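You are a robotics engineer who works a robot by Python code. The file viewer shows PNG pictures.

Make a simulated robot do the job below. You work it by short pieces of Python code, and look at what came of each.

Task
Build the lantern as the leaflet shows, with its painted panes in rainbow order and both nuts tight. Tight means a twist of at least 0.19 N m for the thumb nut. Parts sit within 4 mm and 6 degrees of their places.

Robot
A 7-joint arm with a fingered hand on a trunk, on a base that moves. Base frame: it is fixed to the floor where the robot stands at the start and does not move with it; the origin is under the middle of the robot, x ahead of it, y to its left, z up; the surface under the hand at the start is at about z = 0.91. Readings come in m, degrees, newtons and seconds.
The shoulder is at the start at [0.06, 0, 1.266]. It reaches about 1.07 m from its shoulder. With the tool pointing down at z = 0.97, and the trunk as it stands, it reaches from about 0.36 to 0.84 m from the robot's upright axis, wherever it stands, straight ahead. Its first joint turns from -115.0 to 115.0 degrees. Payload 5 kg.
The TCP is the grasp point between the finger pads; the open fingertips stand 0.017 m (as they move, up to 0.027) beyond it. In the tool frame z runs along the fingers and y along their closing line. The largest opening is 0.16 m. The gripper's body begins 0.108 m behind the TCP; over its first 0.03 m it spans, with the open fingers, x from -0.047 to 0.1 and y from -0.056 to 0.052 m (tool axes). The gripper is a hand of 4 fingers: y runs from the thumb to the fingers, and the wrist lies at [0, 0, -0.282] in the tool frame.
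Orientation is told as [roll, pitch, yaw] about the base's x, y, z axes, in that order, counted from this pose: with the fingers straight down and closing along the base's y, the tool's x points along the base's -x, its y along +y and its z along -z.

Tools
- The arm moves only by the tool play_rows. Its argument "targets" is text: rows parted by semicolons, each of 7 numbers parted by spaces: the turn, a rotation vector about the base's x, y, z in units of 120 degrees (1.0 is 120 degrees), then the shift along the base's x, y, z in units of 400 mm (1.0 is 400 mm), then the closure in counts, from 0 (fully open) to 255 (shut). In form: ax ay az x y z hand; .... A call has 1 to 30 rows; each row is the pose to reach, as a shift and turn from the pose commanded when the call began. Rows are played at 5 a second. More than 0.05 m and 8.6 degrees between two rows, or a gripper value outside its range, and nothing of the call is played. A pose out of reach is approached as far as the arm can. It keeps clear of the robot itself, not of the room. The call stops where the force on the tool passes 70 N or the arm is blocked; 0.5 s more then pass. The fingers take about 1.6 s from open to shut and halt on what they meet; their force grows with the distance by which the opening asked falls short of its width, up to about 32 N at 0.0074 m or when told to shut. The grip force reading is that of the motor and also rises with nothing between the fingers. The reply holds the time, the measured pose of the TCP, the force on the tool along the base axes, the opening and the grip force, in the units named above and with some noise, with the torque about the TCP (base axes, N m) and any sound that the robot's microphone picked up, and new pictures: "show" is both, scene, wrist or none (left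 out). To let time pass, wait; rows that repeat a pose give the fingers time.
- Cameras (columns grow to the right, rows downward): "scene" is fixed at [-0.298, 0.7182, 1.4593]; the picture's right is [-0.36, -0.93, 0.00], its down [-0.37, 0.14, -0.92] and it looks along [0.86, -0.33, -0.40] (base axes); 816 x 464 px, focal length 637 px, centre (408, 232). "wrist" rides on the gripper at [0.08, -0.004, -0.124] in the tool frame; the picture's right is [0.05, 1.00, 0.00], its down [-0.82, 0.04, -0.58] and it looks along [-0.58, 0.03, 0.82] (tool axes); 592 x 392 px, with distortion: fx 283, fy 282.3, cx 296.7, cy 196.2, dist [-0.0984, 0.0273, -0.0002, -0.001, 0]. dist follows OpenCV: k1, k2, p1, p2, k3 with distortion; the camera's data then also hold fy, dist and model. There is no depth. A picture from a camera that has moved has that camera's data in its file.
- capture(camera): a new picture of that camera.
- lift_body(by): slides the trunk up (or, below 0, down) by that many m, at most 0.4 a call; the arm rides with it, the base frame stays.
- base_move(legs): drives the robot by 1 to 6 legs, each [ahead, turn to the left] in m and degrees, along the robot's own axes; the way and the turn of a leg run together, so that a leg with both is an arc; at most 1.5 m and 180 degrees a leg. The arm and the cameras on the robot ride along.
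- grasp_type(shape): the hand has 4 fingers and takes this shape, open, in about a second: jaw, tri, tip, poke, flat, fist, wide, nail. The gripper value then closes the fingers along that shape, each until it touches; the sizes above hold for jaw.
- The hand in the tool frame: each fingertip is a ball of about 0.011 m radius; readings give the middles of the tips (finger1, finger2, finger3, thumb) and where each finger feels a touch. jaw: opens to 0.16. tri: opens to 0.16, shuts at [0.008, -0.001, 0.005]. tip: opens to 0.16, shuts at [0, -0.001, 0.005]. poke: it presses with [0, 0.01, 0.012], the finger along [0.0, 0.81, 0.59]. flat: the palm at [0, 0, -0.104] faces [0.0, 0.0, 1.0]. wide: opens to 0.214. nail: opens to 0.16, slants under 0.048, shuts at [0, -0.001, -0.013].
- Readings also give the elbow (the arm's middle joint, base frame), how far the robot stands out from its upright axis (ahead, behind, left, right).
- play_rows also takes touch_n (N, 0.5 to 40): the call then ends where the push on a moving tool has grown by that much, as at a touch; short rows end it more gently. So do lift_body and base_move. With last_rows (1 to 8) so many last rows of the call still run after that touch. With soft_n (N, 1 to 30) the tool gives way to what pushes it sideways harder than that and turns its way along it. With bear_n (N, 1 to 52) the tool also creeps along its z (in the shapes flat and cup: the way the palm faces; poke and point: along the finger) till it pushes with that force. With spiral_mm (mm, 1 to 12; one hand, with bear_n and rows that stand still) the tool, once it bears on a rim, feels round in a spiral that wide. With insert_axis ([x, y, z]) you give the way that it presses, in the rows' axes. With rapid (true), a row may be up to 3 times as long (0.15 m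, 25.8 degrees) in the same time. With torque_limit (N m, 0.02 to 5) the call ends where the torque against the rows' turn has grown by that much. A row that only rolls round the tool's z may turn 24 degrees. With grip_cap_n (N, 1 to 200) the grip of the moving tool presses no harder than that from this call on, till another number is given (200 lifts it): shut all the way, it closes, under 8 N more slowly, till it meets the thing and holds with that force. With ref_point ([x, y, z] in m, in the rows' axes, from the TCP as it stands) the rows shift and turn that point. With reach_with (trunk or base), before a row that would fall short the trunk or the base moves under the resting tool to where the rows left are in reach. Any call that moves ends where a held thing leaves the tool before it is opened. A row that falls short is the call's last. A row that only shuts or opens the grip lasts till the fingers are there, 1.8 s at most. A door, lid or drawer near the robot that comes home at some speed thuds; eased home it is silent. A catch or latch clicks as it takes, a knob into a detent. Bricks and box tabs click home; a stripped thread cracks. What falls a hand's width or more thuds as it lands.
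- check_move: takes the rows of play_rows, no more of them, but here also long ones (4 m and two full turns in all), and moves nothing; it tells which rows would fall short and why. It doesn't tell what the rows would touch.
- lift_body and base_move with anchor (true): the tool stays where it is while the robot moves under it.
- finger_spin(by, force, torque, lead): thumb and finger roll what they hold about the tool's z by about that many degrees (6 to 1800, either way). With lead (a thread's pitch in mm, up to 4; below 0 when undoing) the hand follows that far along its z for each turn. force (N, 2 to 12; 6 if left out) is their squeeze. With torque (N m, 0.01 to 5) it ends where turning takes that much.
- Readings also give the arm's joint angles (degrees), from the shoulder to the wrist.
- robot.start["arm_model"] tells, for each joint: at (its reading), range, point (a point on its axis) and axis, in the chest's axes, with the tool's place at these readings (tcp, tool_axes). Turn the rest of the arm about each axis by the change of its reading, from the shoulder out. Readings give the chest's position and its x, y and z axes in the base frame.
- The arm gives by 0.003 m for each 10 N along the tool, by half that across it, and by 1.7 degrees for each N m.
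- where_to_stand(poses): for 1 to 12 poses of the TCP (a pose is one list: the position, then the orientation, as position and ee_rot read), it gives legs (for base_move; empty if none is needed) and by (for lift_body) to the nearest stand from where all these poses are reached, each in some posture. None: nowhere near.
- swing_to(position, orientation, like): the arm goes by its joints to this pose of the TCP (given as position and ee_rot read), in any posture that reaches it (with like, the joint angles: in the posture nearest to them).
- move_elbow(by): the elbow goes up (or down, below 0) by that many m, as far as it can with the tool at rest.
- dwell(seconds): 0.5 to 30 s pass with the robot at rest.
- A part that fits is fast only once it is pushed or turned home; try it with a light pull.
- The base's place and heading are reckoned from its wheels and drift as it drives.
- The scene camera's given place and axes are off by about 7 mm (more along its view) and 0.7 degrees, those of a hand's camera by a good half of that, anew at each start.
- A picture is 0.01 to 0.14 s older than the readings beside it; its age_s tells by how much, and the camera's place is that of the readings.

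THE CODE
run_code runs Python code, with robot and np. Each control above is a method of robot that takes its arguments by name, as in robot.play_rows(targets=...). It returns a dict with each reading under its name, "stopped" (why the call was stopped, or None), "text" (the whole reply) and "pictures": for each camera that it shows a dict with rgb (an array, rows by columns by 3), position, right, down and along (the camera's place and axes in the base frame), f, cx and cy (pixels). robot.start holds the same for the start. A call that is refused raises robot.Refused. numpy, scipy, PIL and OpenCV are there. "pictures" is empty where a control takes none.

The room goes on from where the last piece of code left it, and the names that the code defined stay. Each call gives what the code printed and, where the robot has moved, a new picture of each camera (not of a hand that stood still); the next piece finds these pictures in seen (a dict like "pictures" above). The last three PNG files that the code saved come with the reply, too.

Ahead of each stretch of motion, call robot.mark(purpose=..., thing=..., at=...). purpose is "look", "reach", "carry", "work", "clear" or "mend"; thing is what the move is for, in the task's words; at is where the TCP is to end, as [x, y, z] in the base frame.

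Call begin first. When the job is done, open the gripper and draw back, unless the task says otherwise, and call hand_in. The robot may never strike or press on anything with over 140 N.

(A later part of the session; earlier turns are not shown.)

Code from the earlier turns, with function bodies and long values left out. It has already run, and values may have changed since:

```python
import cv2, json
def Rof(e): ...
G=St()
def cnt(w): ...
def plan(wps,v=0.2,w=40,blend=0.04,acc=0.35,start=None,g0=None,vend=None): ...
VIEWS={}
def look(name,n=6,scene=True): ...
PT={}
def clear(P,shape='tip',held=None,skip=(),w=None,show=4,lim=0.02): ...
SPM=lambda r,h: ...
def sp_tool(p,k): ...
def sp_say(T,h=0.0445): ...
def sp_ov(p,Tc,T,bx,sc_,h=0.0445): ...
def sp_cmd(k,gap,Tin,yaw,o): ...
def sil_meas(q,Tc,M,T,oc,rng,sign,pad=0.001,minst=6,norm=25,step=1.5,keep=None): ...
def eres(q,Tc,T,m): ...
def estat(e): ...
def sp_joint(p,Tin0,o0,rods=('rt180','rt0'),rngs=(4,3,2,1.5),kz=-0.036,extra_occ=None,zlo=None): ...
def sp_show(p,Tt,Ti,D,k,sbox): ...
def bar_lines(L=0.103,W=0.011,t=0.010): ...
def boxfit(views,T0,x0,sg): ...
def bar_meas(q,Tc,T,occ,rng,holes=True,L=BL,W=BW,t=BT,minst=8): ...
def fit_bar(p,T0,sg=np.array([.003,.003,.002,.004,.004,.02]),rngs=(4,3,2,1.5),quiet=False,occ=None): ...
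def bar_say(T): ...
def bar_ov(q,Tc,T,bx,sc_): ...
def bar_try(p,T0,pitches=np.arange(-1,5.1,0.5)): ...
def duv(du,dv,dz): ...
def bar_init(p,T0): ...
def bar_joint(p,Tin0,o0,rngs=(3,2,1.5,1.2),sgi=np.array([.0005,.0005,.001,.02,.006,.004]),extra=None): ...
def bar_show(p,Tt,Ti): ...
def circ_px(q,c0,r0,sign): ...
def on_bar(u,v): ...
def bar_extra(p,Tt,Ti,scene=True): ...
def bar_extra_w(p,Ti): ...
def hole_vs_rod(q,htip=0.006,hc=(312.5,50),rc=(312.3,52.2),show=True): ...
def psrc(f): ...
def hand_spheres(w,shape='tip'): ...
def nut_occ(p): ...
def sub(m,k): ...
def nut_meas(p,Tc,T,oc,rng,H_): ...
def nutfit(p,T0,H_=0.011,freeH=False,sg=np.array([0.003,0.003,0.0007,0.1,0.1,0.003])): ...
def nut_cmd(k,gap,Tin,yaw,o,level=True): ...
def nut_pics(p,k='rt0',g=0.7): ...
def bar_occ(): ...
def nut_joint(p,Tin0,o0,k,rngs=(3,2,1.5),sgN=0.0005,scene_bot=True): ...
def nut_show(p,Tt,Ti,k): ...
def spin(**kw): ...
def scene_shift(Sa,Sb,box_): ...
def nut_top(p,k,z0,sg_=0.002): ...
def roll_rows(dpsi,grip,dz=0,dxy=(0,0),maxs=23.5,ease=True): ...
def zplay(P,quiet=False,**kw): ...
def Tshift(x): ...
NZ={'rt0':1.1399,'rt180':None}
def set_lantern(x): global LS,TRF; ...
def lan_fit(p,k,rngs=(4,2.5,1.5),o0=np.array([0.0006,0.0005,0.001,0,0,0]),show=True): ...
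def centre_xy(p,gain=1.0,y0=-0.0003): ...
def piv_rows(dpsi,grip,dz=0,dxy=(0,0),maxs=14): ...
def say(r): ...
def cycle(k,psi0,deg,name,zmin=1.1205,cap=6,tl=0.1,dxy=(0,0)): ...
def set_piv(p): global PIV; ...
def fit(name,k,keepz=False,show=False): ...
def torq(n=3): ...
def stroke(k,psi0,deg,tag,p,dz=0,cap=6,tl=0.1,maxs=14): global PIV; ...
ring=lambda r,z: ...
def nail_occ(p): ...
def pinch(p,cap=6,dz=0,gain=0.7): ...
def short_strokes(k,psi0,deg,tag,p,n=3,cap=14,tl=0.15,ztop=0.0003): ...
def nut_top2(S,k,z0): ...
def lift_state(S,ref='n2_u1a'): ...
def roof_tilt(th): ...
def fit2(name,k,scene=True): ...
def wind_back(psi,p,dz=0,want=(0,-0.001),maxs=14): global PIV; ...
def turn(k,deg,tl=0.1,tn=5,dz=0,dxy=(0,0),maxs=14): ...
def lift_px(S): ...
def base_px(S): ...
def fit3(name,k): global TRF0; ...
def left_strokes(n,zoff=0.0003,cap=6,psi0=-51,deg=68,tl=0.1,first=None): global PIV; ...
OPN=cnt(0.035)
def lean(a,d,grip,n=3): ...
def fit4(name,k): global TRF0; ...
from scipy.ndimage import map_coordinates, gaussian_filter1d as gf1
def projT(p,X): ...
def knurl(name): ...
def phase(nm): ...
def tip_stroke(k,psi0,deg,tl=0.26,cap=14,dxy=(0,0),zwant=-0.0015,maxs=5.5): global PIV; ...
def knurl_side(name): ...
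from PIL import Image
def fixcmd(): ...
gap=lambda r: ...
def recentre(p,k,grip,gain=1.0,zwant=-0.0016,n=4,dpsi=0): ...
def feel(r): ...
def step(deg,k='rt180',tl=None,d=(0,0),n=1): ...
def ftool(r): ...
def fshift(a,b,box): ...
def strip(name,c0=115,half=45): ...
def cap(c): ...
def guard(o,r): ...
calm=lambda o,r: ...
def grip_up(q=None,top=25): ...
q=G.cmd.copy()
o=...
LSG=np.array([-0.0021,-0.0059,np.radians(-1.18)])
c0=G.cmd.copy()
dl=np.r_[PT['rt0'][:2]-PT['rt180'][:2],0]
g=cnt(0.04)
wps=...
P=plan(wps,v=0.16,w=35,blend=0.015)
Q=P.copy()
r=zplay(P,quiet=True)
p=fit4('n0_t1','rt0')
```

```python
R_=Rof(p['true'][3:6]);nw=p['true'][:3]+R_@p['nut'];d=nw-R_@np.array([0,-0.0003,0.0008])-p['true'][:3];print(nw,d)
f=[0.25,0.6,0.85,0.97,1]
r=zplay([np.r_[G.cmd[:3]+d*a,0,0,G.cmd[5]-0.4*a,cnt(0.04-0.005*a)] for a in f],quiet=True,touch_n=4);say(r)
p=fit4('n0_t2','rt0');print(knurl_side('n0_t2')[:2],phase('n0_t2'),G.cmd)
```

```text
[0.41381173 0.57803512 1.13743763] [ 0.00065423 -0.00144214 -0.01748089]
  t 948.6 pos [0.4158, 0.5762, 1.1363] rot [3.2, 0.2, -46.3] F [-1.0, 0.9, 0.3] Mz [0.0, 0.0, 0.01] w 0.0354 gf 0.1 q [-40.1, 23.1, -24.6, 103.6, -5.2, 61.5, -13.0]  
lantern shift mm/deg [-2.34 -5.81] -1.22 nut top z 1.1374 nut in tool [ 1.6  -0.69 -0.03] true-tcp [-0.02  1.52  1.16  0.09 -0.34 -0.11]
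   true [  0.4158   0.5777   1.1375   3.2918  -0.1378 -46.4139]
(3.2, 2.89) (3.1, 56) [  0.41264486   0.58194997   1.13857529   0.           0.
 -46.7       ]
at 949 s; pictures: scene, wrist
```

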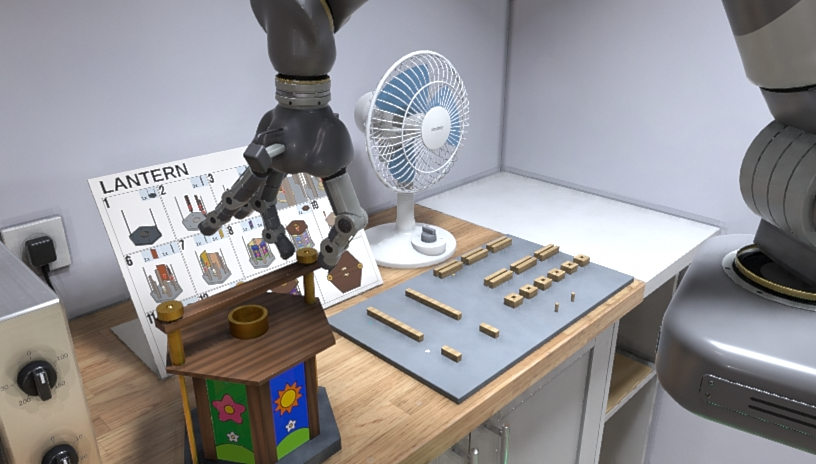

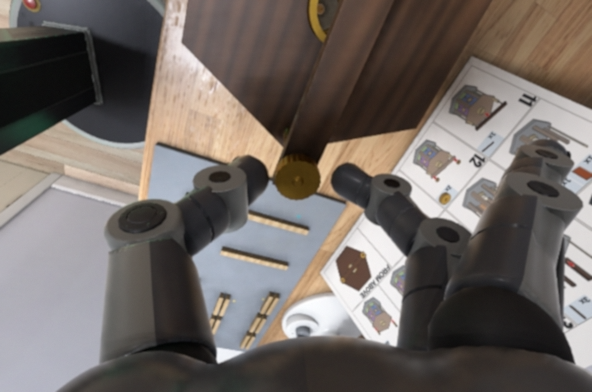

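```python
q=G.cmd.copy();q[:2]+=(Rof([0,0,q[5]])@np.r_[0.0010,-0.0002,0])[:2];q[2]+=0.0005
r=zplay([np.r_[q,OPN]]*3,quiet=True);say(r)
p=fit4('n0_t3','rt0');print(knurl_side('n0_t3')[:2],phase('n0_t3'),G.cmd)
if abs(p['nut'][0])<0.0008 and -0.0006<p['nut'][2]<0.002:
    robot.mark(purpose='work',thing='right thumb nut: tighten it',at=[*PT['rt0'][:2].round(4),1.138])
    r,o=grip_up(top=26);guard(o,r)
    p=fit4('n0_t4','rt0');print(knurl_side('n0_t4')[:2],phase('n0_t4'))
```

```text
t 949.3 pos [0.414, 0.5775, 1.1378] rot [3.2, 0.2, -46.3] F [-0.6, -0.1, -0.3] Mz [-0.02, -0.04, 0.04] w 0.0354 gf 0.0 q [-40.3, 22.9, -24.6, 103.6, -5.4, 61.7, -12.8]  
lantern shift mm/deg [-2.36 -5.87] -1.23 nut top z 1.1374 nut in tool [-0.01 -0.22  1.66] true-tcp [ 0.23  0.93  1.3   0.13 -0.33 -0.14]
   true [  0.4142   0.5784   1.1391   3.3269  -0.1287 -46.444 ]
(3.1, 3.1) (3.0, 60) [  0.41181349   0.58254058   1.13907529   0.           0.
 -46.7       ]
   t 950.8 gap 45.6 dx 0.3 cx -1.1 R 13.3 z1 4.9 z3 4.4 gf 4.8 M [0.0, -0.03, -0.02] F [-0.8, -1.0, 0.0] [-0.66, -0.24, -0.02] pos [0.4149, 0.5776, 1.1388] psi -46.3
   t 951.7 gap 44.9 dx -0.1 cx -1.1 R 13.1 z1 4.7 z3 4.2 gf 12.9 M [-0.01, 0.03, 0.0] F [-0.6, -0.6, 0.0] [-1.13, -0.46, -0.15] pos [0.4147, 0.5776, 1.1389] psi -46.3
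   t 952.6 gap 42.9 dx -0.1 cx -1.2 R 13.1 z1 5.7 z3 3.1 gf 11.8 M [0.03, 0.01, 0.01] F [-1.4, 0.5, 0.0] [-1.64, -0.58, 0.14] pos [0.4146, 0.5776, 1.139] psi -46.3
lantern shift mm/deg [-2.32 -5.72] -1.17 nut top z 1.1376 nut in tool [-0.4   0.14  1.27] true-tcp [-0.77  1.07 -0.15  0.04 -0.32 -0.07]
   true [  0.4138   0.5787   1.1388   3.2403  -0.1176 -46.3656]
(3.3, 3.44) (2.6, 49)
at 953 s; pictures: scene, wrist
```

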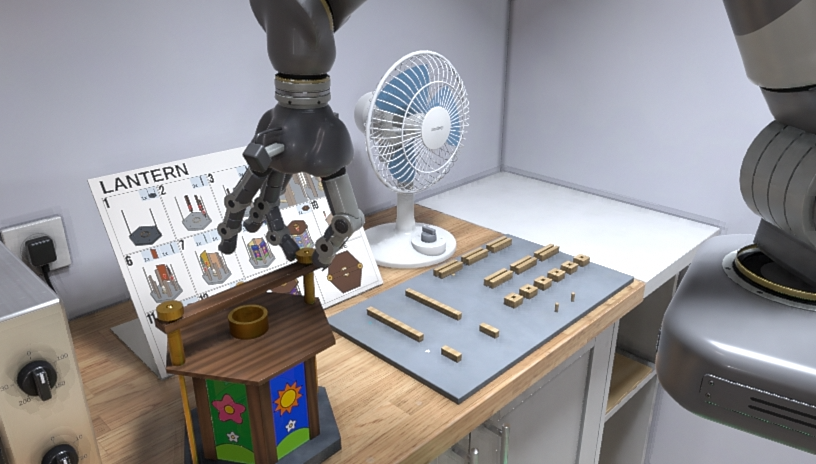

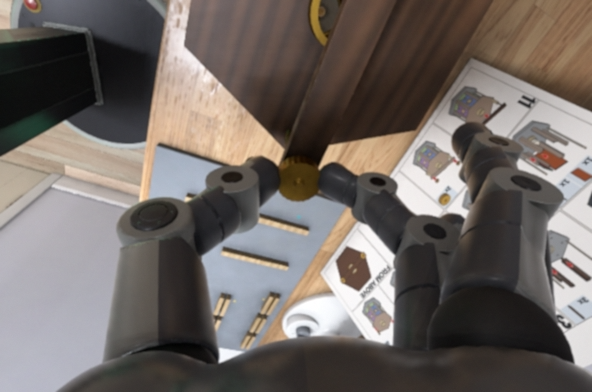

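```python
PIV=np.array([0,0,0])
r=zplay([np.r_[G.cmd,OPN]],quiet=True)
r=zplay(piv_rows(-34.2-G.cmd[5],OPN,0,(Rof([0,0,-40])@np.r_[-0.0003,0,0])[:2],maxs=7),quiet=True);say(r)
def aphase(nm,near):
    ph=knurl_side(nm);flat=near+((ph[0]-56.5-near+7.5)%15-7.5);print('knurl',ph[:2],'flat %.1f'%flat,'a %.1f'%(VIEWS[nm]['true'][5]-flat));return flat
p=fit4('n0_t5','rt0');flat=aphase('n0_t5',-23.5)
if abs(p['nut'][0])<0.0008 and 0.0003<p['nut'][2]<0.0022:
    r,o=grip_up(top=26);guard(o,r)
    p=fit4('n0_t6','rt0');aphase('n0_t6',-23.5)
```

```text
t 955.1 pos [0.413, 0.5754, 1.1381] rot [3.3, 0.1, -33.6] F [0.5, -0.4, 1.0] Mz [0.01, -0.01, 0.01] w 0.0347 gf 0.0 q [-37.4, 22.3, -21.5, 104.0, -6.0, 61.2, -25.0]  
lantern shift mm/deg [-2.32 -5.94] -1.26 nut top z 1.1373 nut in tool [0.53 1.34 1.43] true-tcp [ 0.79  1.38  0.54 -0.04 -0.34 -0.13]
   true [  0.4138   0.5768   1.1386   3.2617  -0.2403 -33.7348]
knurl (3.4, 3.33) flat -23.1 a -10.6
   t 956.6 gap 44.2 dx -1.3 cx 0.6 R 12.4 z1 6.3 z3 3.7 gf 4.9 M [0.0, -0.01, -0.01] F [0.2, -0.2, 0.4] [0.27, 0.03, 0.12] pos [0.413, 0.5757, 1.1379] psi -33.7
   t 957.7 gap 36.1 dx 0.2 cx 0.3 R 12.0 z1 4.6 z3 3.3 gf 12.8 M [-0.04, -0.03, 0.0] F [-1.3, -2.6, 2.0] [0.26, 0.0, 1.19] pos [0.4135, 0.5749, 1.1398] psi -33.7
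not calm
  t 959.0 pos [0.414, 0.577, 1.1382] rot [3.2, 0.2, -33.8] F [0.4, -1.2, 0.0] Mz [0.0, 0.01, 0.0] w 0.0346 gf 0.0 q [-37.4, 22.3, -21.5, 103.9, -6.0, 61.3, -24.9]  
lantern shift mm/deg [-2.3  -5.84] -1.3 nut top z 1.1374 nut in tool [0.35 1.02 1.84] true-tcp [-0.23  0.19  0.94 -0.02 -0.38 -0.1 ]
   true [  0.4138   0.5772   1.1391   3.1755  -0.1777 -33.9007]
knurl (-5.0, 3.7) flat -16.5 a -17.4
at 959 s; pictures: scene, wrist
```

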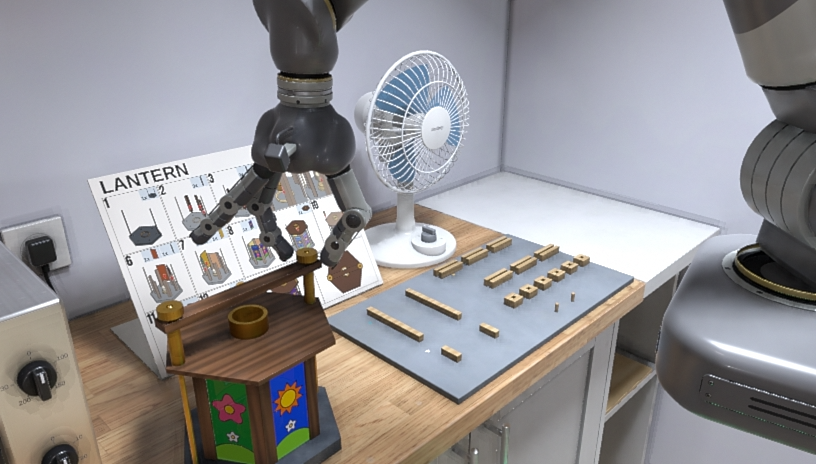

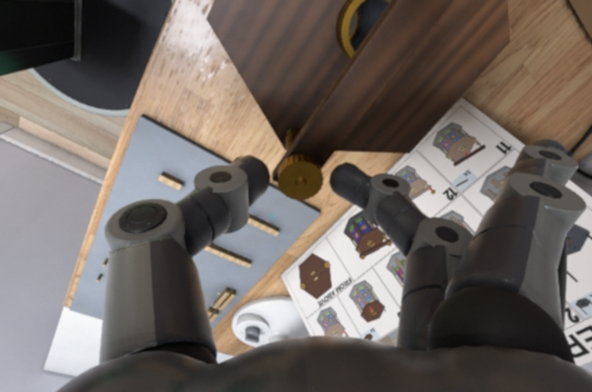

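```python
r=zplay(piv_rows(-42.7-G.cmd[5],OPN,0,(0,0),maxs=6),quiet=True);say(r)
p=fit4('n0_t7','rt0');flat=aphase('n0_t7',-31.5)
if abs(p['nut'][0])<0.0009 and 0.0002<p['nut'][2]<0.0023:
    r,o=grip_up(top=26)
    if guard(o,r):
        r,o=step(12,'rt0',tl=0.2,n=5);print(ftool(r))
        if guard(o,r): r=robot.dwell(seconds=0.5);G.last=r;o=feel(r);print(ftool(r));guard(o,r)
    p=fit4('n0_t8','rt0');aphase('n0_t8',-42)
```

```text
t 960.0 pos [0.4142, 0.5758, 1.1378] rot [3.2, 0.1, -42.2] F [-0.1, -0.3, 0.5] Mz [-0.01, 0.0, -0.01] w 0.0346 gf 0.0 q [-39.0, 22.4, -23.3, 104.0, -5.8, 61.4, -16.6]  
lantern shift mm/deg [-2.3  -5.76] -1.19 nut top z 1.1374 nut in tool [1.22 1.57 2.02] true-tcp [-0.17  0.62  1.52  0.04 -0.33 -0.09]
   true [  0.414    0.5764   1.1393   3.2374  -0.2274 -42.2891]
knurl (-4.8, 3.42) flat -31.3 a -11.0
at 960 s; pictures: scene, wrist
```

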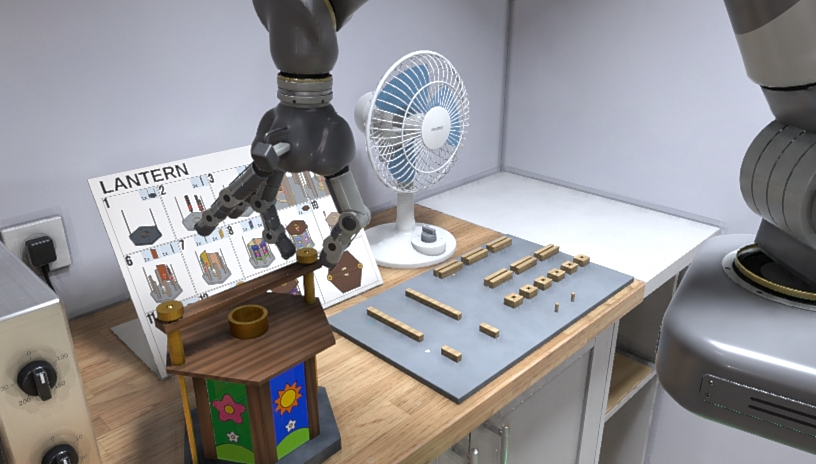

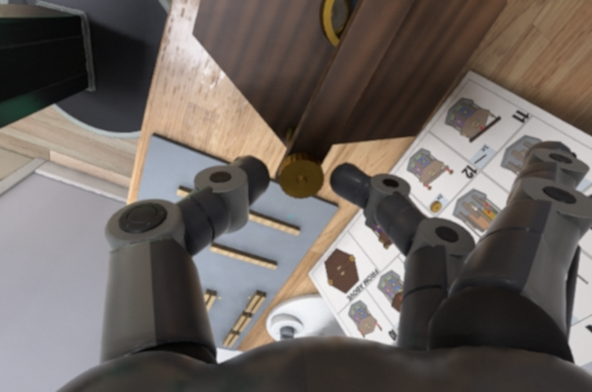

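```python
q=G.cmd.copy();q[:2]+=(Rof([0,0,q[5]])@np.r_[0.0006,0.0009,0])[:2];q[2]-=0.0003
r=zplay([np.r_[q,OPN]]*2,quiet=True)
r,o=grip_up(top=26)
if guard(o,r) and abs(o['cx'])<1.2:
    r,o=step(12,'rt0',tl=0.2,n=5);print(ftool(r))
    if guard(o,r): r=robot.dwell(seconds=0.5);G.last=r;o=feel(r);print(ftool(r));guard(o,r)
p=fit4('n0_t8','rt0');aphase('n0_t8',-42)
```

```text
t 961.7 gap 44.1 dx -1.9 cx 0.9 R 12.5 z1 6.2 z3 5.8 gf 5.3 M [0.02, 0.01, 0.03] F [0.1, -0.5, -0.4] [-0.09, -0.34, 0.39] pos [0.415, 0.5761, 1.1374] psi -42.1
   t 962.6 gap 42.2 dx -1.2 cx 0.8 R 12.2 z1 6.0 z3 4.2 gf 13.2 M [0.01, 0.0, 0.03] F [0.1, -0.4, 0.5] [0.0, 0.0, -0.25] pos [0.4149, 0.576, 1.137] psi -42.0
   t 963.2 gap 41.1 dx -1.6 cx 0.8 R 12.2 z1 5.1 z3 4.2 gf 26.3 M [0.02, -0.01, 0.08] F [-0.4, -0.9, -0.4] [0.0, -0.15, -0.11] pos [0.4149, 0.576, 1.1369] psi -42.0
   t 964.6 gap 41.1 dx -1.4 cx 0.7 R 12.8 z1 5.3 z3 3.6 gf 26.6 M [-0.01, 0.09, 0.2] F [-3.3, -3.5, 0.0] None pos [0.4151, 0.5762, 1.137] psi -54.1
    tips [0.0, 0.0191, 0.0059] [-0.0005, -0.022, 0.0036] 
[-0.9 -4.7  0. ]
   t 965.1 gap 41.1 dx -1.6 cx 0.0 R 12.4 z1 4.9 z3 4.0 gf 26.1 M [-0.04, 0.0, 0.2] F [-1.9, -2.1, -0.2] [-2.63, -2.98, -0.01] pos [0.4151, 0.5762, 1.137] psi -54.3
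[-0.9 -3.9  0. ]
lantern shift mm/deg [-2.37 -5.9 ] -1.42 nut top z 1.1380 nut in tool [ 0.89  0.09 -0.19] true-tcp [-0.77  1.2   0.83  0.08 -0.25 -0.05]
   true [  0.4143   0.5774   1.1378   3.0813  -0.3518 -54.3487]
knurl (-1.9, 2.45) flat -43.4 a -10.9
at 965 s; pictures: scene, wrist
```

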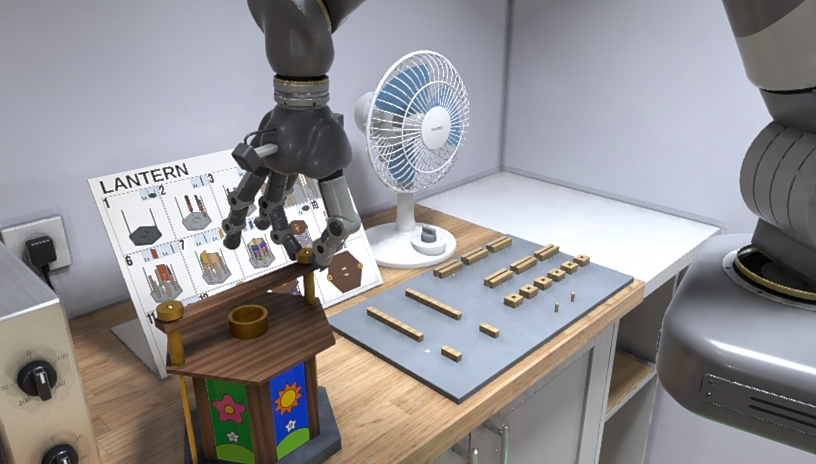

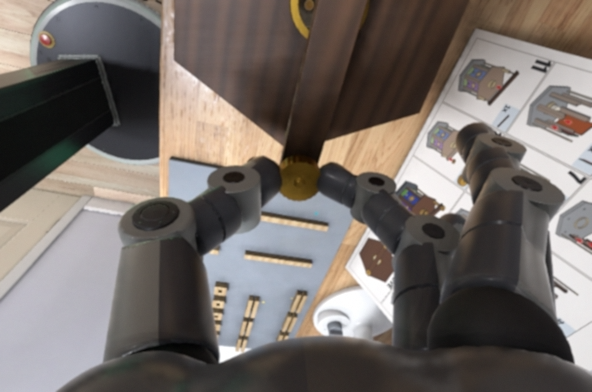

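```python
PIV=np.array([0.0006,0,0])
r,o=step(31,'rt0',tl=0.13,n=11,d=(0,-0.0008));print(ftool(r))
if guard(o,r):
    for i in range(2):
        r=robot.dwell(seconds=0.5);G.last=r;o=feel(r);print(ftool(r))
        if not guard(o,r): break
p=fit4('n0_t9','rt0');aphase('n0_t9',-74);print(phase('n0_t9'),G.cmd)
```

```text
t 967.6 gap 41.1 dx -1.7 cx 0.4 R 12.6 z1 6.5 z3 4.8 gf 26.5 M [-0.06, -0.06, 0.24] F [2.4, -2.8, 0.7] None pos [0.4147, 0.5761, 1.137] psi -84.7
    tips [0.0, 0.0191, 0.0059] [-0.0005, -0.022, 0.0036] 
[-3.   2.1 -0.7]
   t 968.1 gap 41.1 dx -1.6 cx 0.1 R 12.7 z1 6.1 z3 4.0 gf 25.9 M [0.01, -0.03, 0.26] F [1.8, -2.6, 0.5] [2.47, -1.69, 0.04] pos [0.414, 0.5764, 1.1367] psi -84.9
[-1.9  2.3 -0. ]
   t 968.6 gap 41.1 dx -1.6 cx 0.4 R 12.3 z1 5.1 z3 4.1 gf 25.8 M [-0.01, 0.0, 0.25] F [2.2, -0.8, -0.4] [1.99, -1.93, 0.05] pos [0.414, 0.5764, 1.1367] psi -84.8
[-2.1  1.8 -0. ]
lantern shift mm/deg [-2.31 -5.61] -0.89 nut top z 1.1384 nut in tool [ 0.84  0.55 -0.39] true-tcp [ 0.23  1.55  1.28  0.11 -0.08  0.04]
   true [ 4.14200e-01  5.77900e-01  1.13800e+00  3.20640e+00 -7.56000e-02
 -8.47556e+01]
knurl (5.6, 2.12) flat -80.9 a -3.9
(-6.8, 171) [  0.41125806   0.58284514   1.13877529   0.           0.
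 -85.7       ]
at 969 s; pictures: scene, wrist
```

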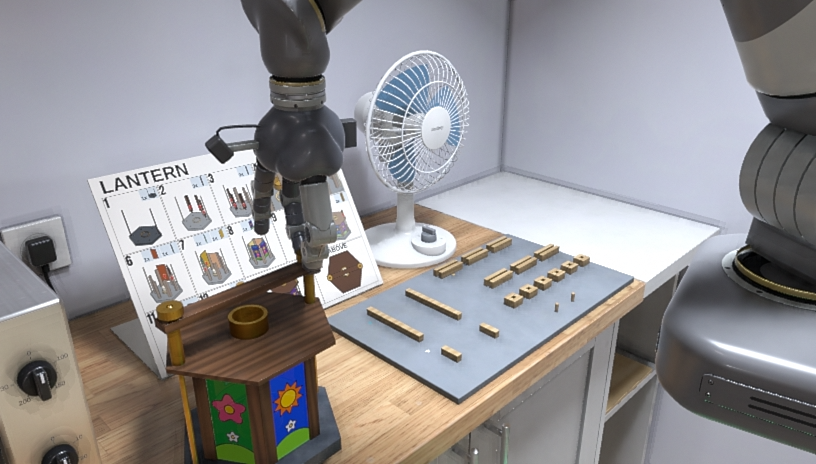

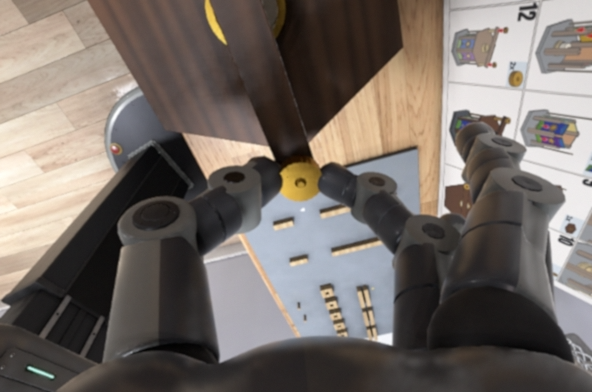

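```python
r,o=step(3,'rt0',tl=0.1,n=2)
if guard(o,r): r=zplay([np.r_[G.cmd,OPN]],quiet=True)
PIV=np.array([0,0,0]);e=(Rof([0,0,-85])@np.r_[0.0005,0.0003,0])[:2]
r=zplay(piv_rows(45.8,OPN,0.0005,e,maxs=8),quiet=True);say(r)
p=fit4('n0_t10','rt0');flat=aphase('n0_t10',-32);print(phase('n0_t10'))
```

```text
t 969.3 gap 33.2 dx -0.2 cx -0.5 R 11.8 z1 4.5 z3 3.1 gf 25.9 M [-0.04, -0.13, 0.02] F [1.3, -1.4, 0.8] None pos [0.4141, 0.5767, 1.1391] psi -88.1
    tips [0.0005, 0.0157, 0.0042] [0.0, -0.0175, 0.0015] 
not calm
  t 970.8 pos [0.4134, 0.5769, 1.1381] rot [3.2, -0.1, -88.2] F [-1.1, 0.3, 0.0] Mz [0.02, 0.0, 0.02] w 0.0348 gf 0.1 q [-49.4, 25.7, -35.2, 102.5, -2.8, 64.3, 26.0]  
  t 972.6 pos [0.4137, 0.5769, 1.1386] rot [3.2, 0.1, -42.2] F [0.7, -0.5, 0.2] Mz [0.01, 0.01, -0.02] w 0.0348 gf 0.0 q [-39.2, 22.7, -23.4, 103.7, -5.8, 61.7, -16.8]  
lantern shift mm/deg [-2.45 -5.79] -1.35 nut top z 1.1373 nut in tool [0.29 0.47 1.9 ] true-tcp [ 0.01  0.82  0.6  -0.02 -0.35 -0.09]
   true [  0.4137   0.5777   1.1392   3.1802  -0.2504 -42.2852]
knurl (1.9, 3.4) flat -24.6 a -17.7
(2.4, 130)
at 973 s; pictures: scene, wrist
```

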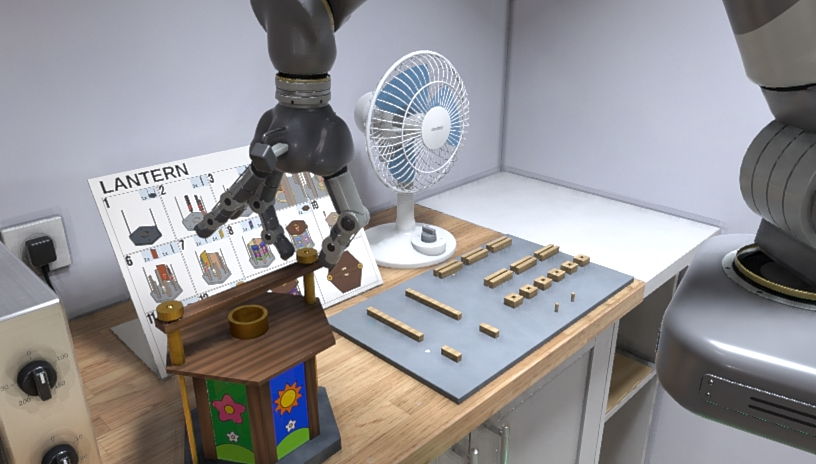

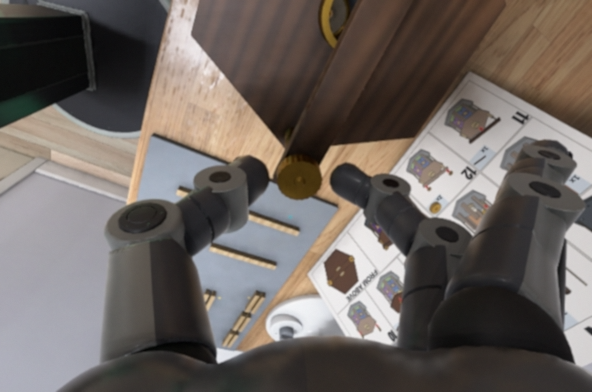

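```python
r=zplay(piv_rows(-50.4-G.cmd[5],OPN,-0.0003,(0,0),maxs=6),quiet=True);say(r)
p=fit4('n0_t11','rt0');flat=aphase('n0_t11',-40)
if abs(p['nut'][0])<0.0011 and -0.0003<p['nut'][2]<0.0024:
    r,o=grip_up(top=27)
    if guard(o,r) and abs(o['cx'])<1.2 and o['dx']<-0.7:
        PIV=np.r_[p['nut'][:2],0]*0.7
        r,o=step(22,'rt0',tl=0.23,n=9);print(ftool(r))
        if guard(o,r):
            for i in range(2):
                r=robot.dwell(seconds=0.5);G.last=r;o=feel(r);print(ftool(r))
                if not guard(o,r): break
    p=fit4('n0_t12','rt0');aphase('n0_t12',-60);print(phase('n0_t12'))
```

```text
t 973.5 pos [0.4137, 0.5764, 1.1373] rot [3.0, 0.1, -49.8] F [-0.5, 0.4, 0.8] Mz [-0.01, -0.02, -0.01] w 0.0348 gf 0.1 q [-40.7, 22.9, -25.0, 103.7, -5.5, 61.8, -9.3]  
lantern shift mm/deg [-2.45 -5.74] -1.31 nut top z 1.1373 nut in tool [0.38 1.34 1.46] true-tcp [-0.6   0.82  1.43  0.16 -0.35 -0.08]
   true [  0.4131   0.5772   1.1387   3.1632  -0.2455 -49.8836]
knurl (1.4, 3.24) flat -40.1 a -9.8
   t 974.8 gap 43.2 dx -1.5 cx 0.6 R 12.0 z1 5.3 z3 4.6 gf 4.8 M [0.01, -0.03, 0.01] F [1.4, 1.1, -0.4] [0.1, 0.33, 0.07] pos [0.414, 0.5767, 1.137] psi -49.8
   t 975.7 gap 42.2 dx -1.2 cx 0.4 R 12.1 z1 5.0 z3 4.4 gf 13.2 M [0.02, -0.02, 0.05] F [1.0, -0.2, 1.2] [0.74, 0.3, 0.07] pos [0.4139, 0.5767, 1.1369] psi -49.7
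   t 976.6 gap 41.1 dx -1.2 cx -0.3 R 12.3 z1 4.3 z3 3.8 gf 26.9 M [-0.01, -0.06, 0.09] F [0.1, 0.4, 0.0] [0.71, 0.49, -0.24] pos [0.414, 0.5766, 1.1384] psi -49.6
   t 980.0 gap 41.1 dx -1.4 cx 0.4 R 12.3 z1 4.7 z3 3.9 gf 27.2 M [0.0, -0.04, 0.21] F [-0.9, -0.3, 0.0] None pos [0.414, 0.5769, 1.1384] psi -71.5
    tips [0.0006, 0.0201, 0.0057] [0.0002, -0.021, 0.0033] 
[ 0.  -0.9  0. ]
   t 980.5 gap 41.1 dx -1.8 cx 0.3 R 12.4 z1 4.9 z3 4.0 gf 27.0 M [-0.03, 0.0, 0.26] F [-0.5, -0.8, 0.2] [-0.33, -1.71, -0.42] pos [0.414, 0.5769, 1.1383] psi -71.3
[-1.5 -0.9  0.4]
   t 981.0 gap 41.1 dx -1.0 cx 0.0 R 12.3 z1 4.8 z3 4.0 gf 27.3 M [-0.01, 0.0, 0.21] F [0.2, -1.2, 0.9] [0.12, -0.61, 0.32] pos [0.414, 0.5769, 1.1383] psi -71.3
[-0.6 -0.1 -0.3]
lantern shift mm/deg [-2.32 -5.88] -1.1 nut top z 1.1383 nut in tool [0.34 0.91 0.3 ] true-tcp [-0.4   0.89  0.3   0.14 -0.14 -0.03]
   true [  0.4136   0.5778   1.1386   3.1425  -0.2436 -71.3252]
knurl (1.2, 0.17) flat -55.3 a -16.0
(6.4, 74)
at 981 s; pictures: scene, wrist
```

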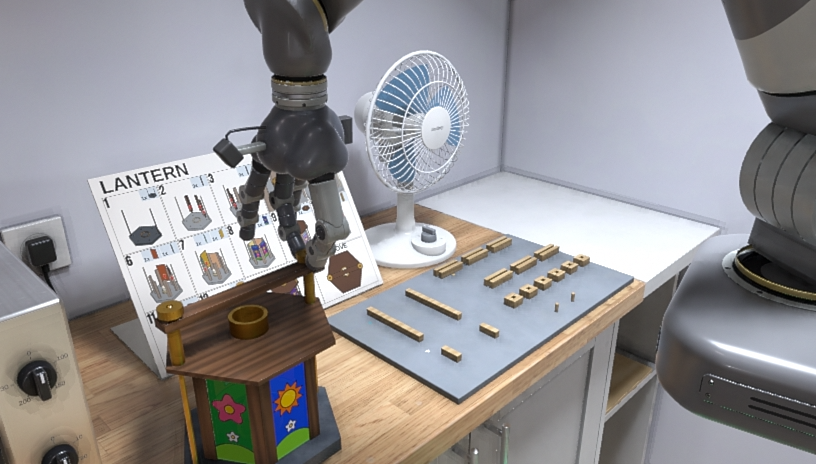

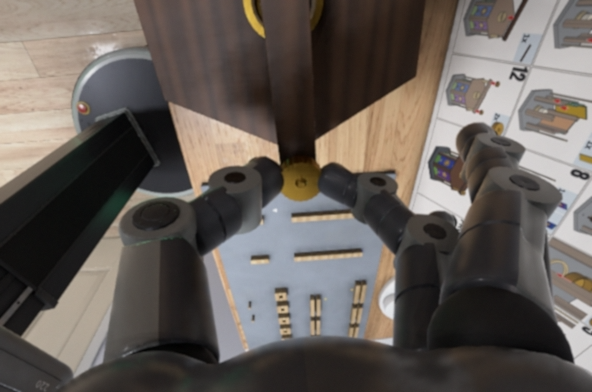

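```python
r,o=step(11,'rt0',tl=0.11,n=5);print(ftool(r))
if guard(o,r):
    for i in range(2):
        r=robot.dwell(seconds=0.5);G.last=r;o=feel(r);print(ftool(r))
        if not guard(o,r): break
p=fit4('n0_t13','rt0');aphase('n0_t13',-71);print(phase('n0_t13'))
ims=[]
for nm in ['n0_t1','n0_t5','n0_t8','n0_t10','n0_t13']:
    c=VIEWS[nm]['S']['rgb'][296:330,150:190];ims.append(cv2.resize((255*(c/255.)**0.7).astype(np.uint8),None,fx=9,fy=9,interpolation=cv2.INTER_CUBIC))
    a=VIEWS[nm]['S']['rgb'][312:319,158:181].astype(float)[...,:2].sum(-1).mean(0);print(nm,np.round(a-gf1(a,2,mode='nearest')).astype(int))
Image.fromarray(np.hstack(ims)).save('a.png')
```

```text
t 982.8 gap 41.1 dx -1.6 cx -0.8 R 11.9 z1 4.0 z3 4.7 gf 27.3 M [-0.01, 0.01, 0.31] F [0.0, -3.2, 0.6] None pos [0.4124, 0.5776, 1.1366] psi -82.2
    tips [0.0006, 0.0201, 0.0057] [0.0002, -0.021, 0.0033] 
[-3.2 -0.4 -0.6]
   t 983.3 gap 41.1 dx -1.4 cx 0.1 R 12.9 z1 4.9 z3 3.4 gf 27.3 M [-0.02, 0.04, 0.31] F [1.0, -4.3, 0.3] [0.83, -3.51, 0.12] pos [0.4124, 0.5777, 1.1366] psi -82.3
[-3.6  0.4 -0.1]
   t 983.8 gap 41.1 dx -1.7 cx -0.9 R 12.3 z1 5.2 z3 3.7 gf 27.1 M [-0.03, -0.04, 0.33] F [0.6, -3.4, -1.0] [0.89, -3.13, -0.34] pos [0.4124, 0.5777, 1.1366] psi -82.3
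[-3.2  0.5  0.3]
lantern shift mm/deg [-2.32 -5.71] -0.96 nut top z 1.1384 nut in tool [0.1  1.11 0.14] true-tcp [ 1.06  0.73  1.91  0.14 -0.08  0.01]
   true [  0.4135   0.5784   1.1385   3.1428  -0.1806 -82.294 ]
knurl (-4.7, 1.76) flat -76.2 a -6.1
(-2.0, 127)
n0_t1 [ -8   1   5   2  -2  -2   2   0  -6   0   2  -1   0   4   4   0   5  11
  12   7   1  -4 -14]
n0_t5 [ -8   2   5   1  -2  -1   1   0  -6  -1   3  -1  -1   4   5  -1   5  11
  11   4   0  -2 -13]
n0_t8 [ -8   2   5   2  -1  -2   2   0  -5  -1   4  -2  -1   4   4   0   5  11
  11   5   0  -2 -14]
n0_t10 [ -8   1   4   2  -2  -2   2   0  -7  -1   3  -2  -1   6   6   0   6  12
  12   5   0  -2 -15]
n0_t13 [ -8   2   6   2  -2  -2   3  -1  -7  -2   3  -2  -1   5   5   0   6  13
  14   7   0  -6 -15]
at 984 s; pictures: scene, wrist, a.png
```

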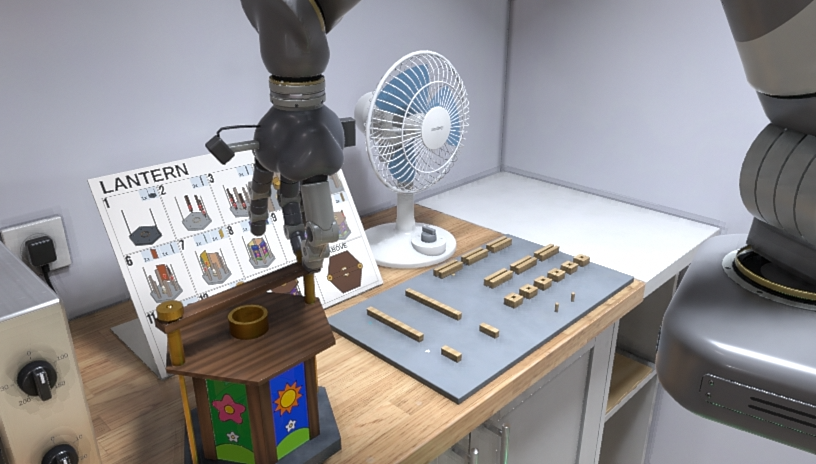

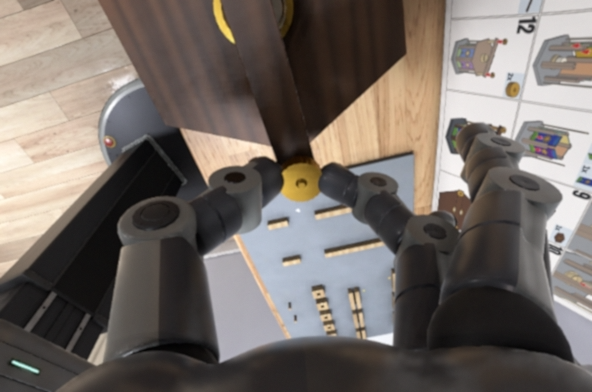

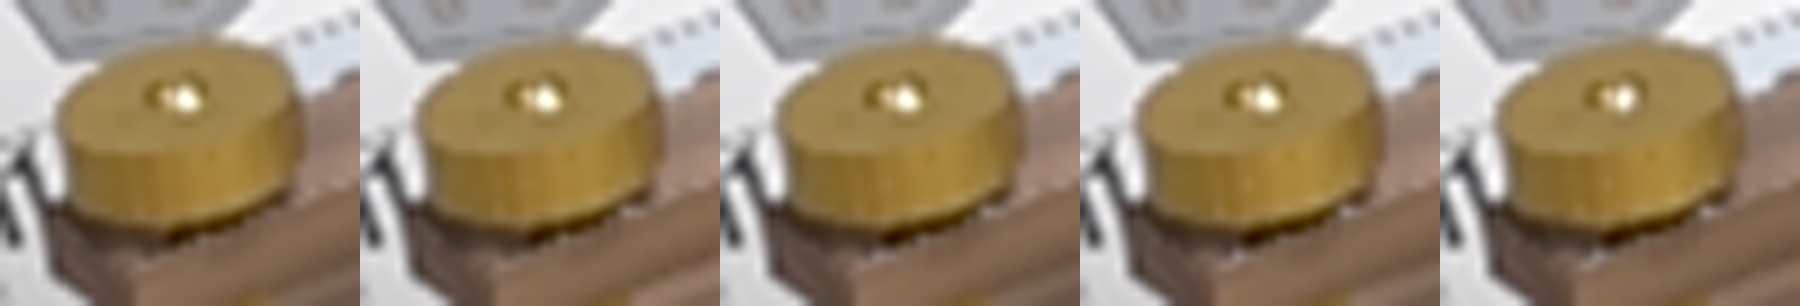

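```python
robot.mark(purpose='clear',thing='finished lantern',at=[0.385,0.47,1.27])
r=zplay([np.r_[G.cmd,cnt(0.045)]],quiet=True);say(r)
c0=G.cmd.copy()
wps=[np.r_[c0[:2],c0[2]+0.055,0,0,c0[5],cnt(0.06)],np.r_[c0[0]-0.028,c0[1]-0.11,c0[2]+0.13,0,0,c0[5]+12,0]]
P=plan(wps,v=0.16,w=35,blend=0.02);print(np.round(P,3))
Q=P.copy();Q[:,:3]+=np.array([0.4135,0.578,1.138])-c0[:3];Q[:,3]=3.2;clear(Q,'tip',show=6)
r=zplay(P,quiet=True);say(r)
p=look('final');S=p['S']
Image.fromarray(cv2.resize(S['rgb'][225:464,130:370],None,fx=4.5,fy=4.5,interpolation=cv2.INTER_CUBIC)).save('a.png')
lift_state(S,'n0_t1')
```

```text
t 985.3 pos [0.4127, 0.5791, 1.139] rot [3.2, 0.0, -82.8] F [-1.1, 0.0, 0.7] Mz [-0.01, 0.0, 0.0] w 0.0456 gf 0.1 q [-48.6, 25.4, -34.1, 102.5, -3.1, 64.1, 21.1]  
[[  0.411   0.584   1.145   0.      0.    -83.4   180.781]
 [  0.411   0.584   1.162   0.      0.    -83.4   173.282]
 [  0.41    0.581   1.189   0.      0.    -83.095 158.294]
 [  0.405   0.561   1.209   0.      0.    -80.966 127.05 ]
 [  0.399   0.538   1.225   0.      0.    -78.408  93.072]
 [  0.394   0.515   1.241   0.      0.    -75.849  59.093]
 [  0.388   0.492   1.256   0.      0.    -73.429  26.949]
 [  0.384   0.478   1.266   0.      0.    -71.907   6.737]
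 [  0.383   0.474   1.269   0.      0.    -71.4     0.   ]]
clear(9 rows): ['f2-nutR 9.6@0', 'thumb-nutR 12.1@0', 'f2-bar 14.3@0', 'f2-rod0 15.8@0', 'thumb-bar 16.1@0']
  t 987.6 pos [0.3849, 0.4675, 1.2661] rot [3.2, 0.0, -71.0] F [-0.1, 0.5, -0.8] Mz [0.02, 0.01, 0.01] w 0.1586 gf 0.0 q [-52.1, -0.3, -35.6, 111.4, -24.3, 78.2, 12.7]  
[('roofL', [0.08, -0.19]), ('chim', [-0.0, 0.02]), ('roofR', [0.22, 0.01]), ('flower', [0.01, -0.01]), ('sun', [-0.01, 0.02]), ('baseR', [0.07, -0.13])]
at 988 s; pictures: scene, wrist, a.png
```

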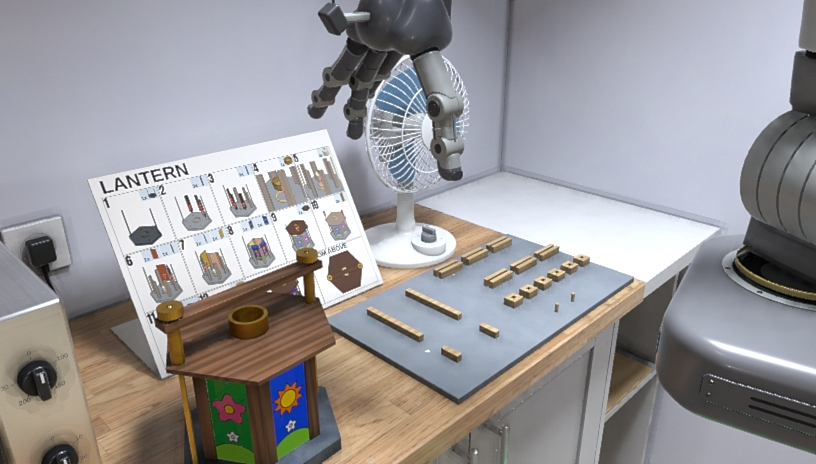

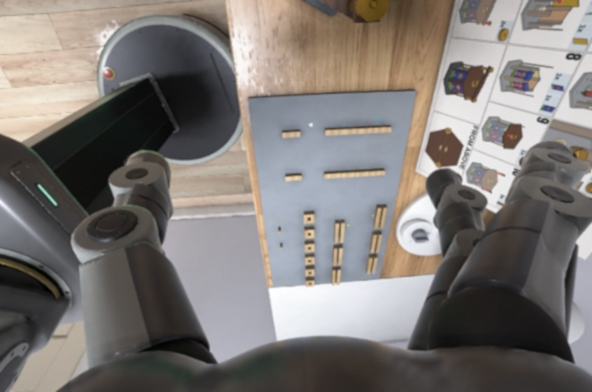

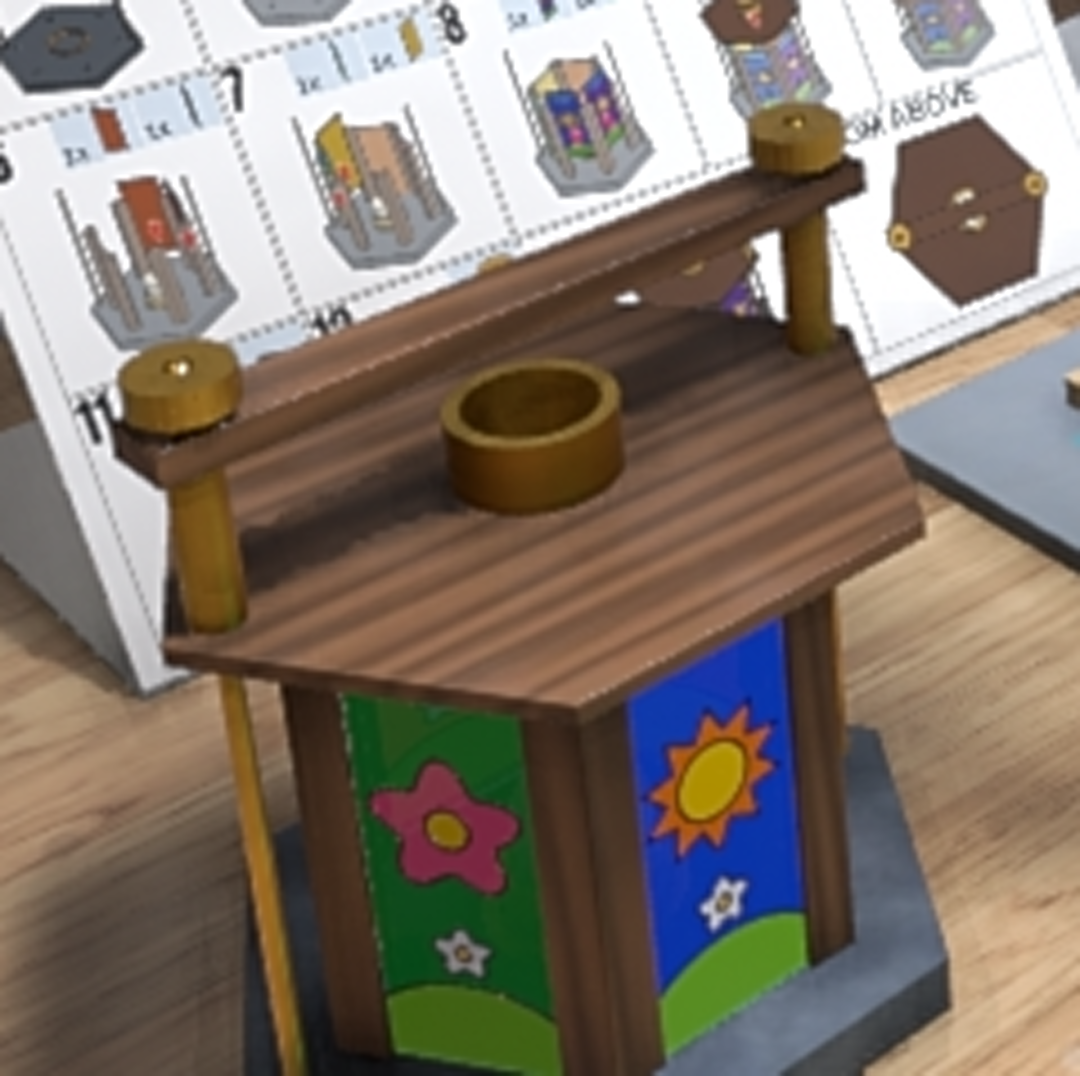

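```python
S0=robot.start['pictures']['scene']
for nm,bx_ in (('leaflet',(98,160,230,250)),('fan base',(385,222,455,268)),('fan head',(440,60,475,190)),('tray',(430,235,600,330)),('oven knobs',(10,350,90,460)),('plug',(5,218,70,280))):
    try: print(nm,np.round(scene_shift(S0,S,bx_)[0],2))
    except Exception as e: print(nm,e)
Image.fromarray(np.vstack([S0['rgb'],S['rgb']])).save('a.png')
ims=[]
for nm in ['n1_t17d','n1_t19c','n1_t23a','n0_t6']:
    c=VIEWS[nm]['rgb'];c=c[190:280,230:330] if nm[1]=='1' else c[0:90,310:410]
    ims.append(cv2.resize((255*(c/255.)**0.6).astype(np.uint8),None,fx=4,fy=4,interpolation=cv2.INTER_CUBIC))
Image.fromarray(np.hstack(ims)).save('b.png')
```

```text
leaflet [ 0.01 -0.  ]
fan base [ 1.12 -0.36]
fan head OpenCV(4.12.0) /io/opencv/modules/video/src/ecc.cpp:589: error: (-7:Iterations do not converge) The algorithm stopped before its convergence. The correlation is going to be minimized. Images may be uncorrelated or non-overlapped in function 'findTransformECC'

tray [-0.05  0.32]
oven knobs [-0.02 -0.01]
plug [ 0.01 -0.02]
at 988 s; pictures: a.png, b.png
```

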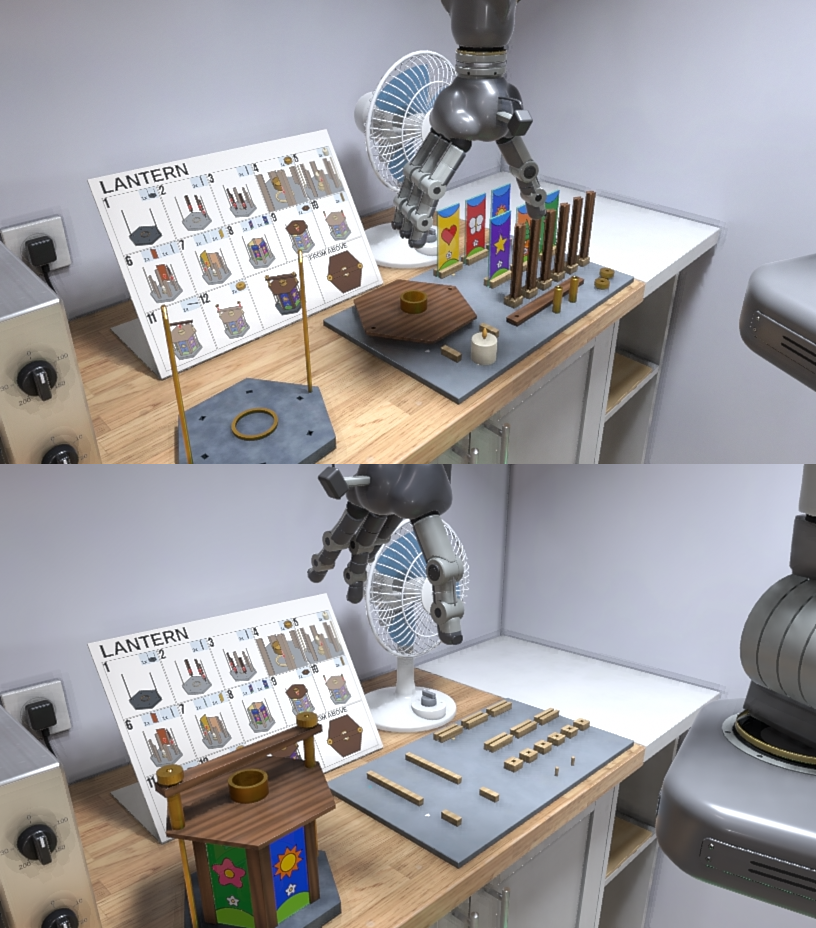

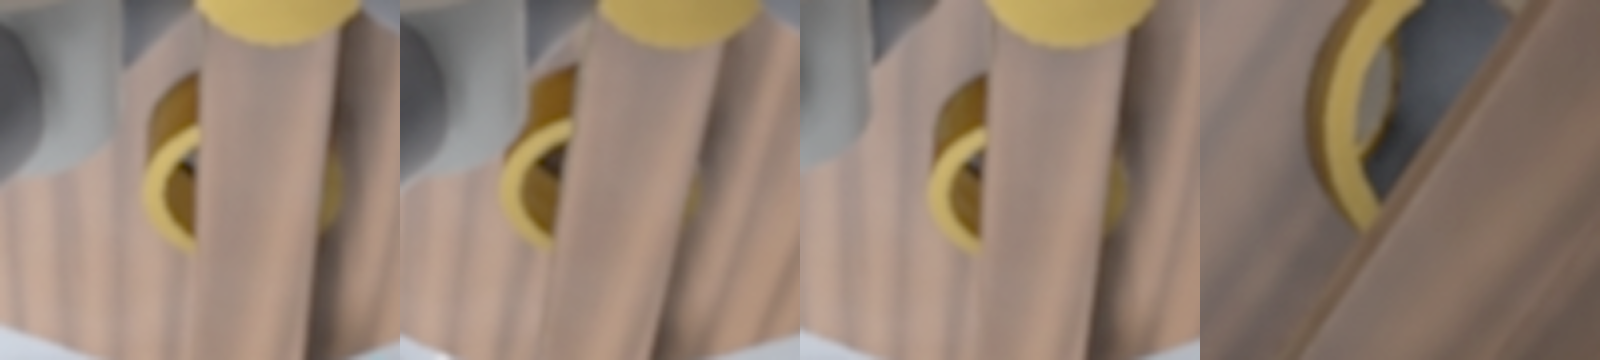

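Request:
hand_in()

```text
Handed in.
```

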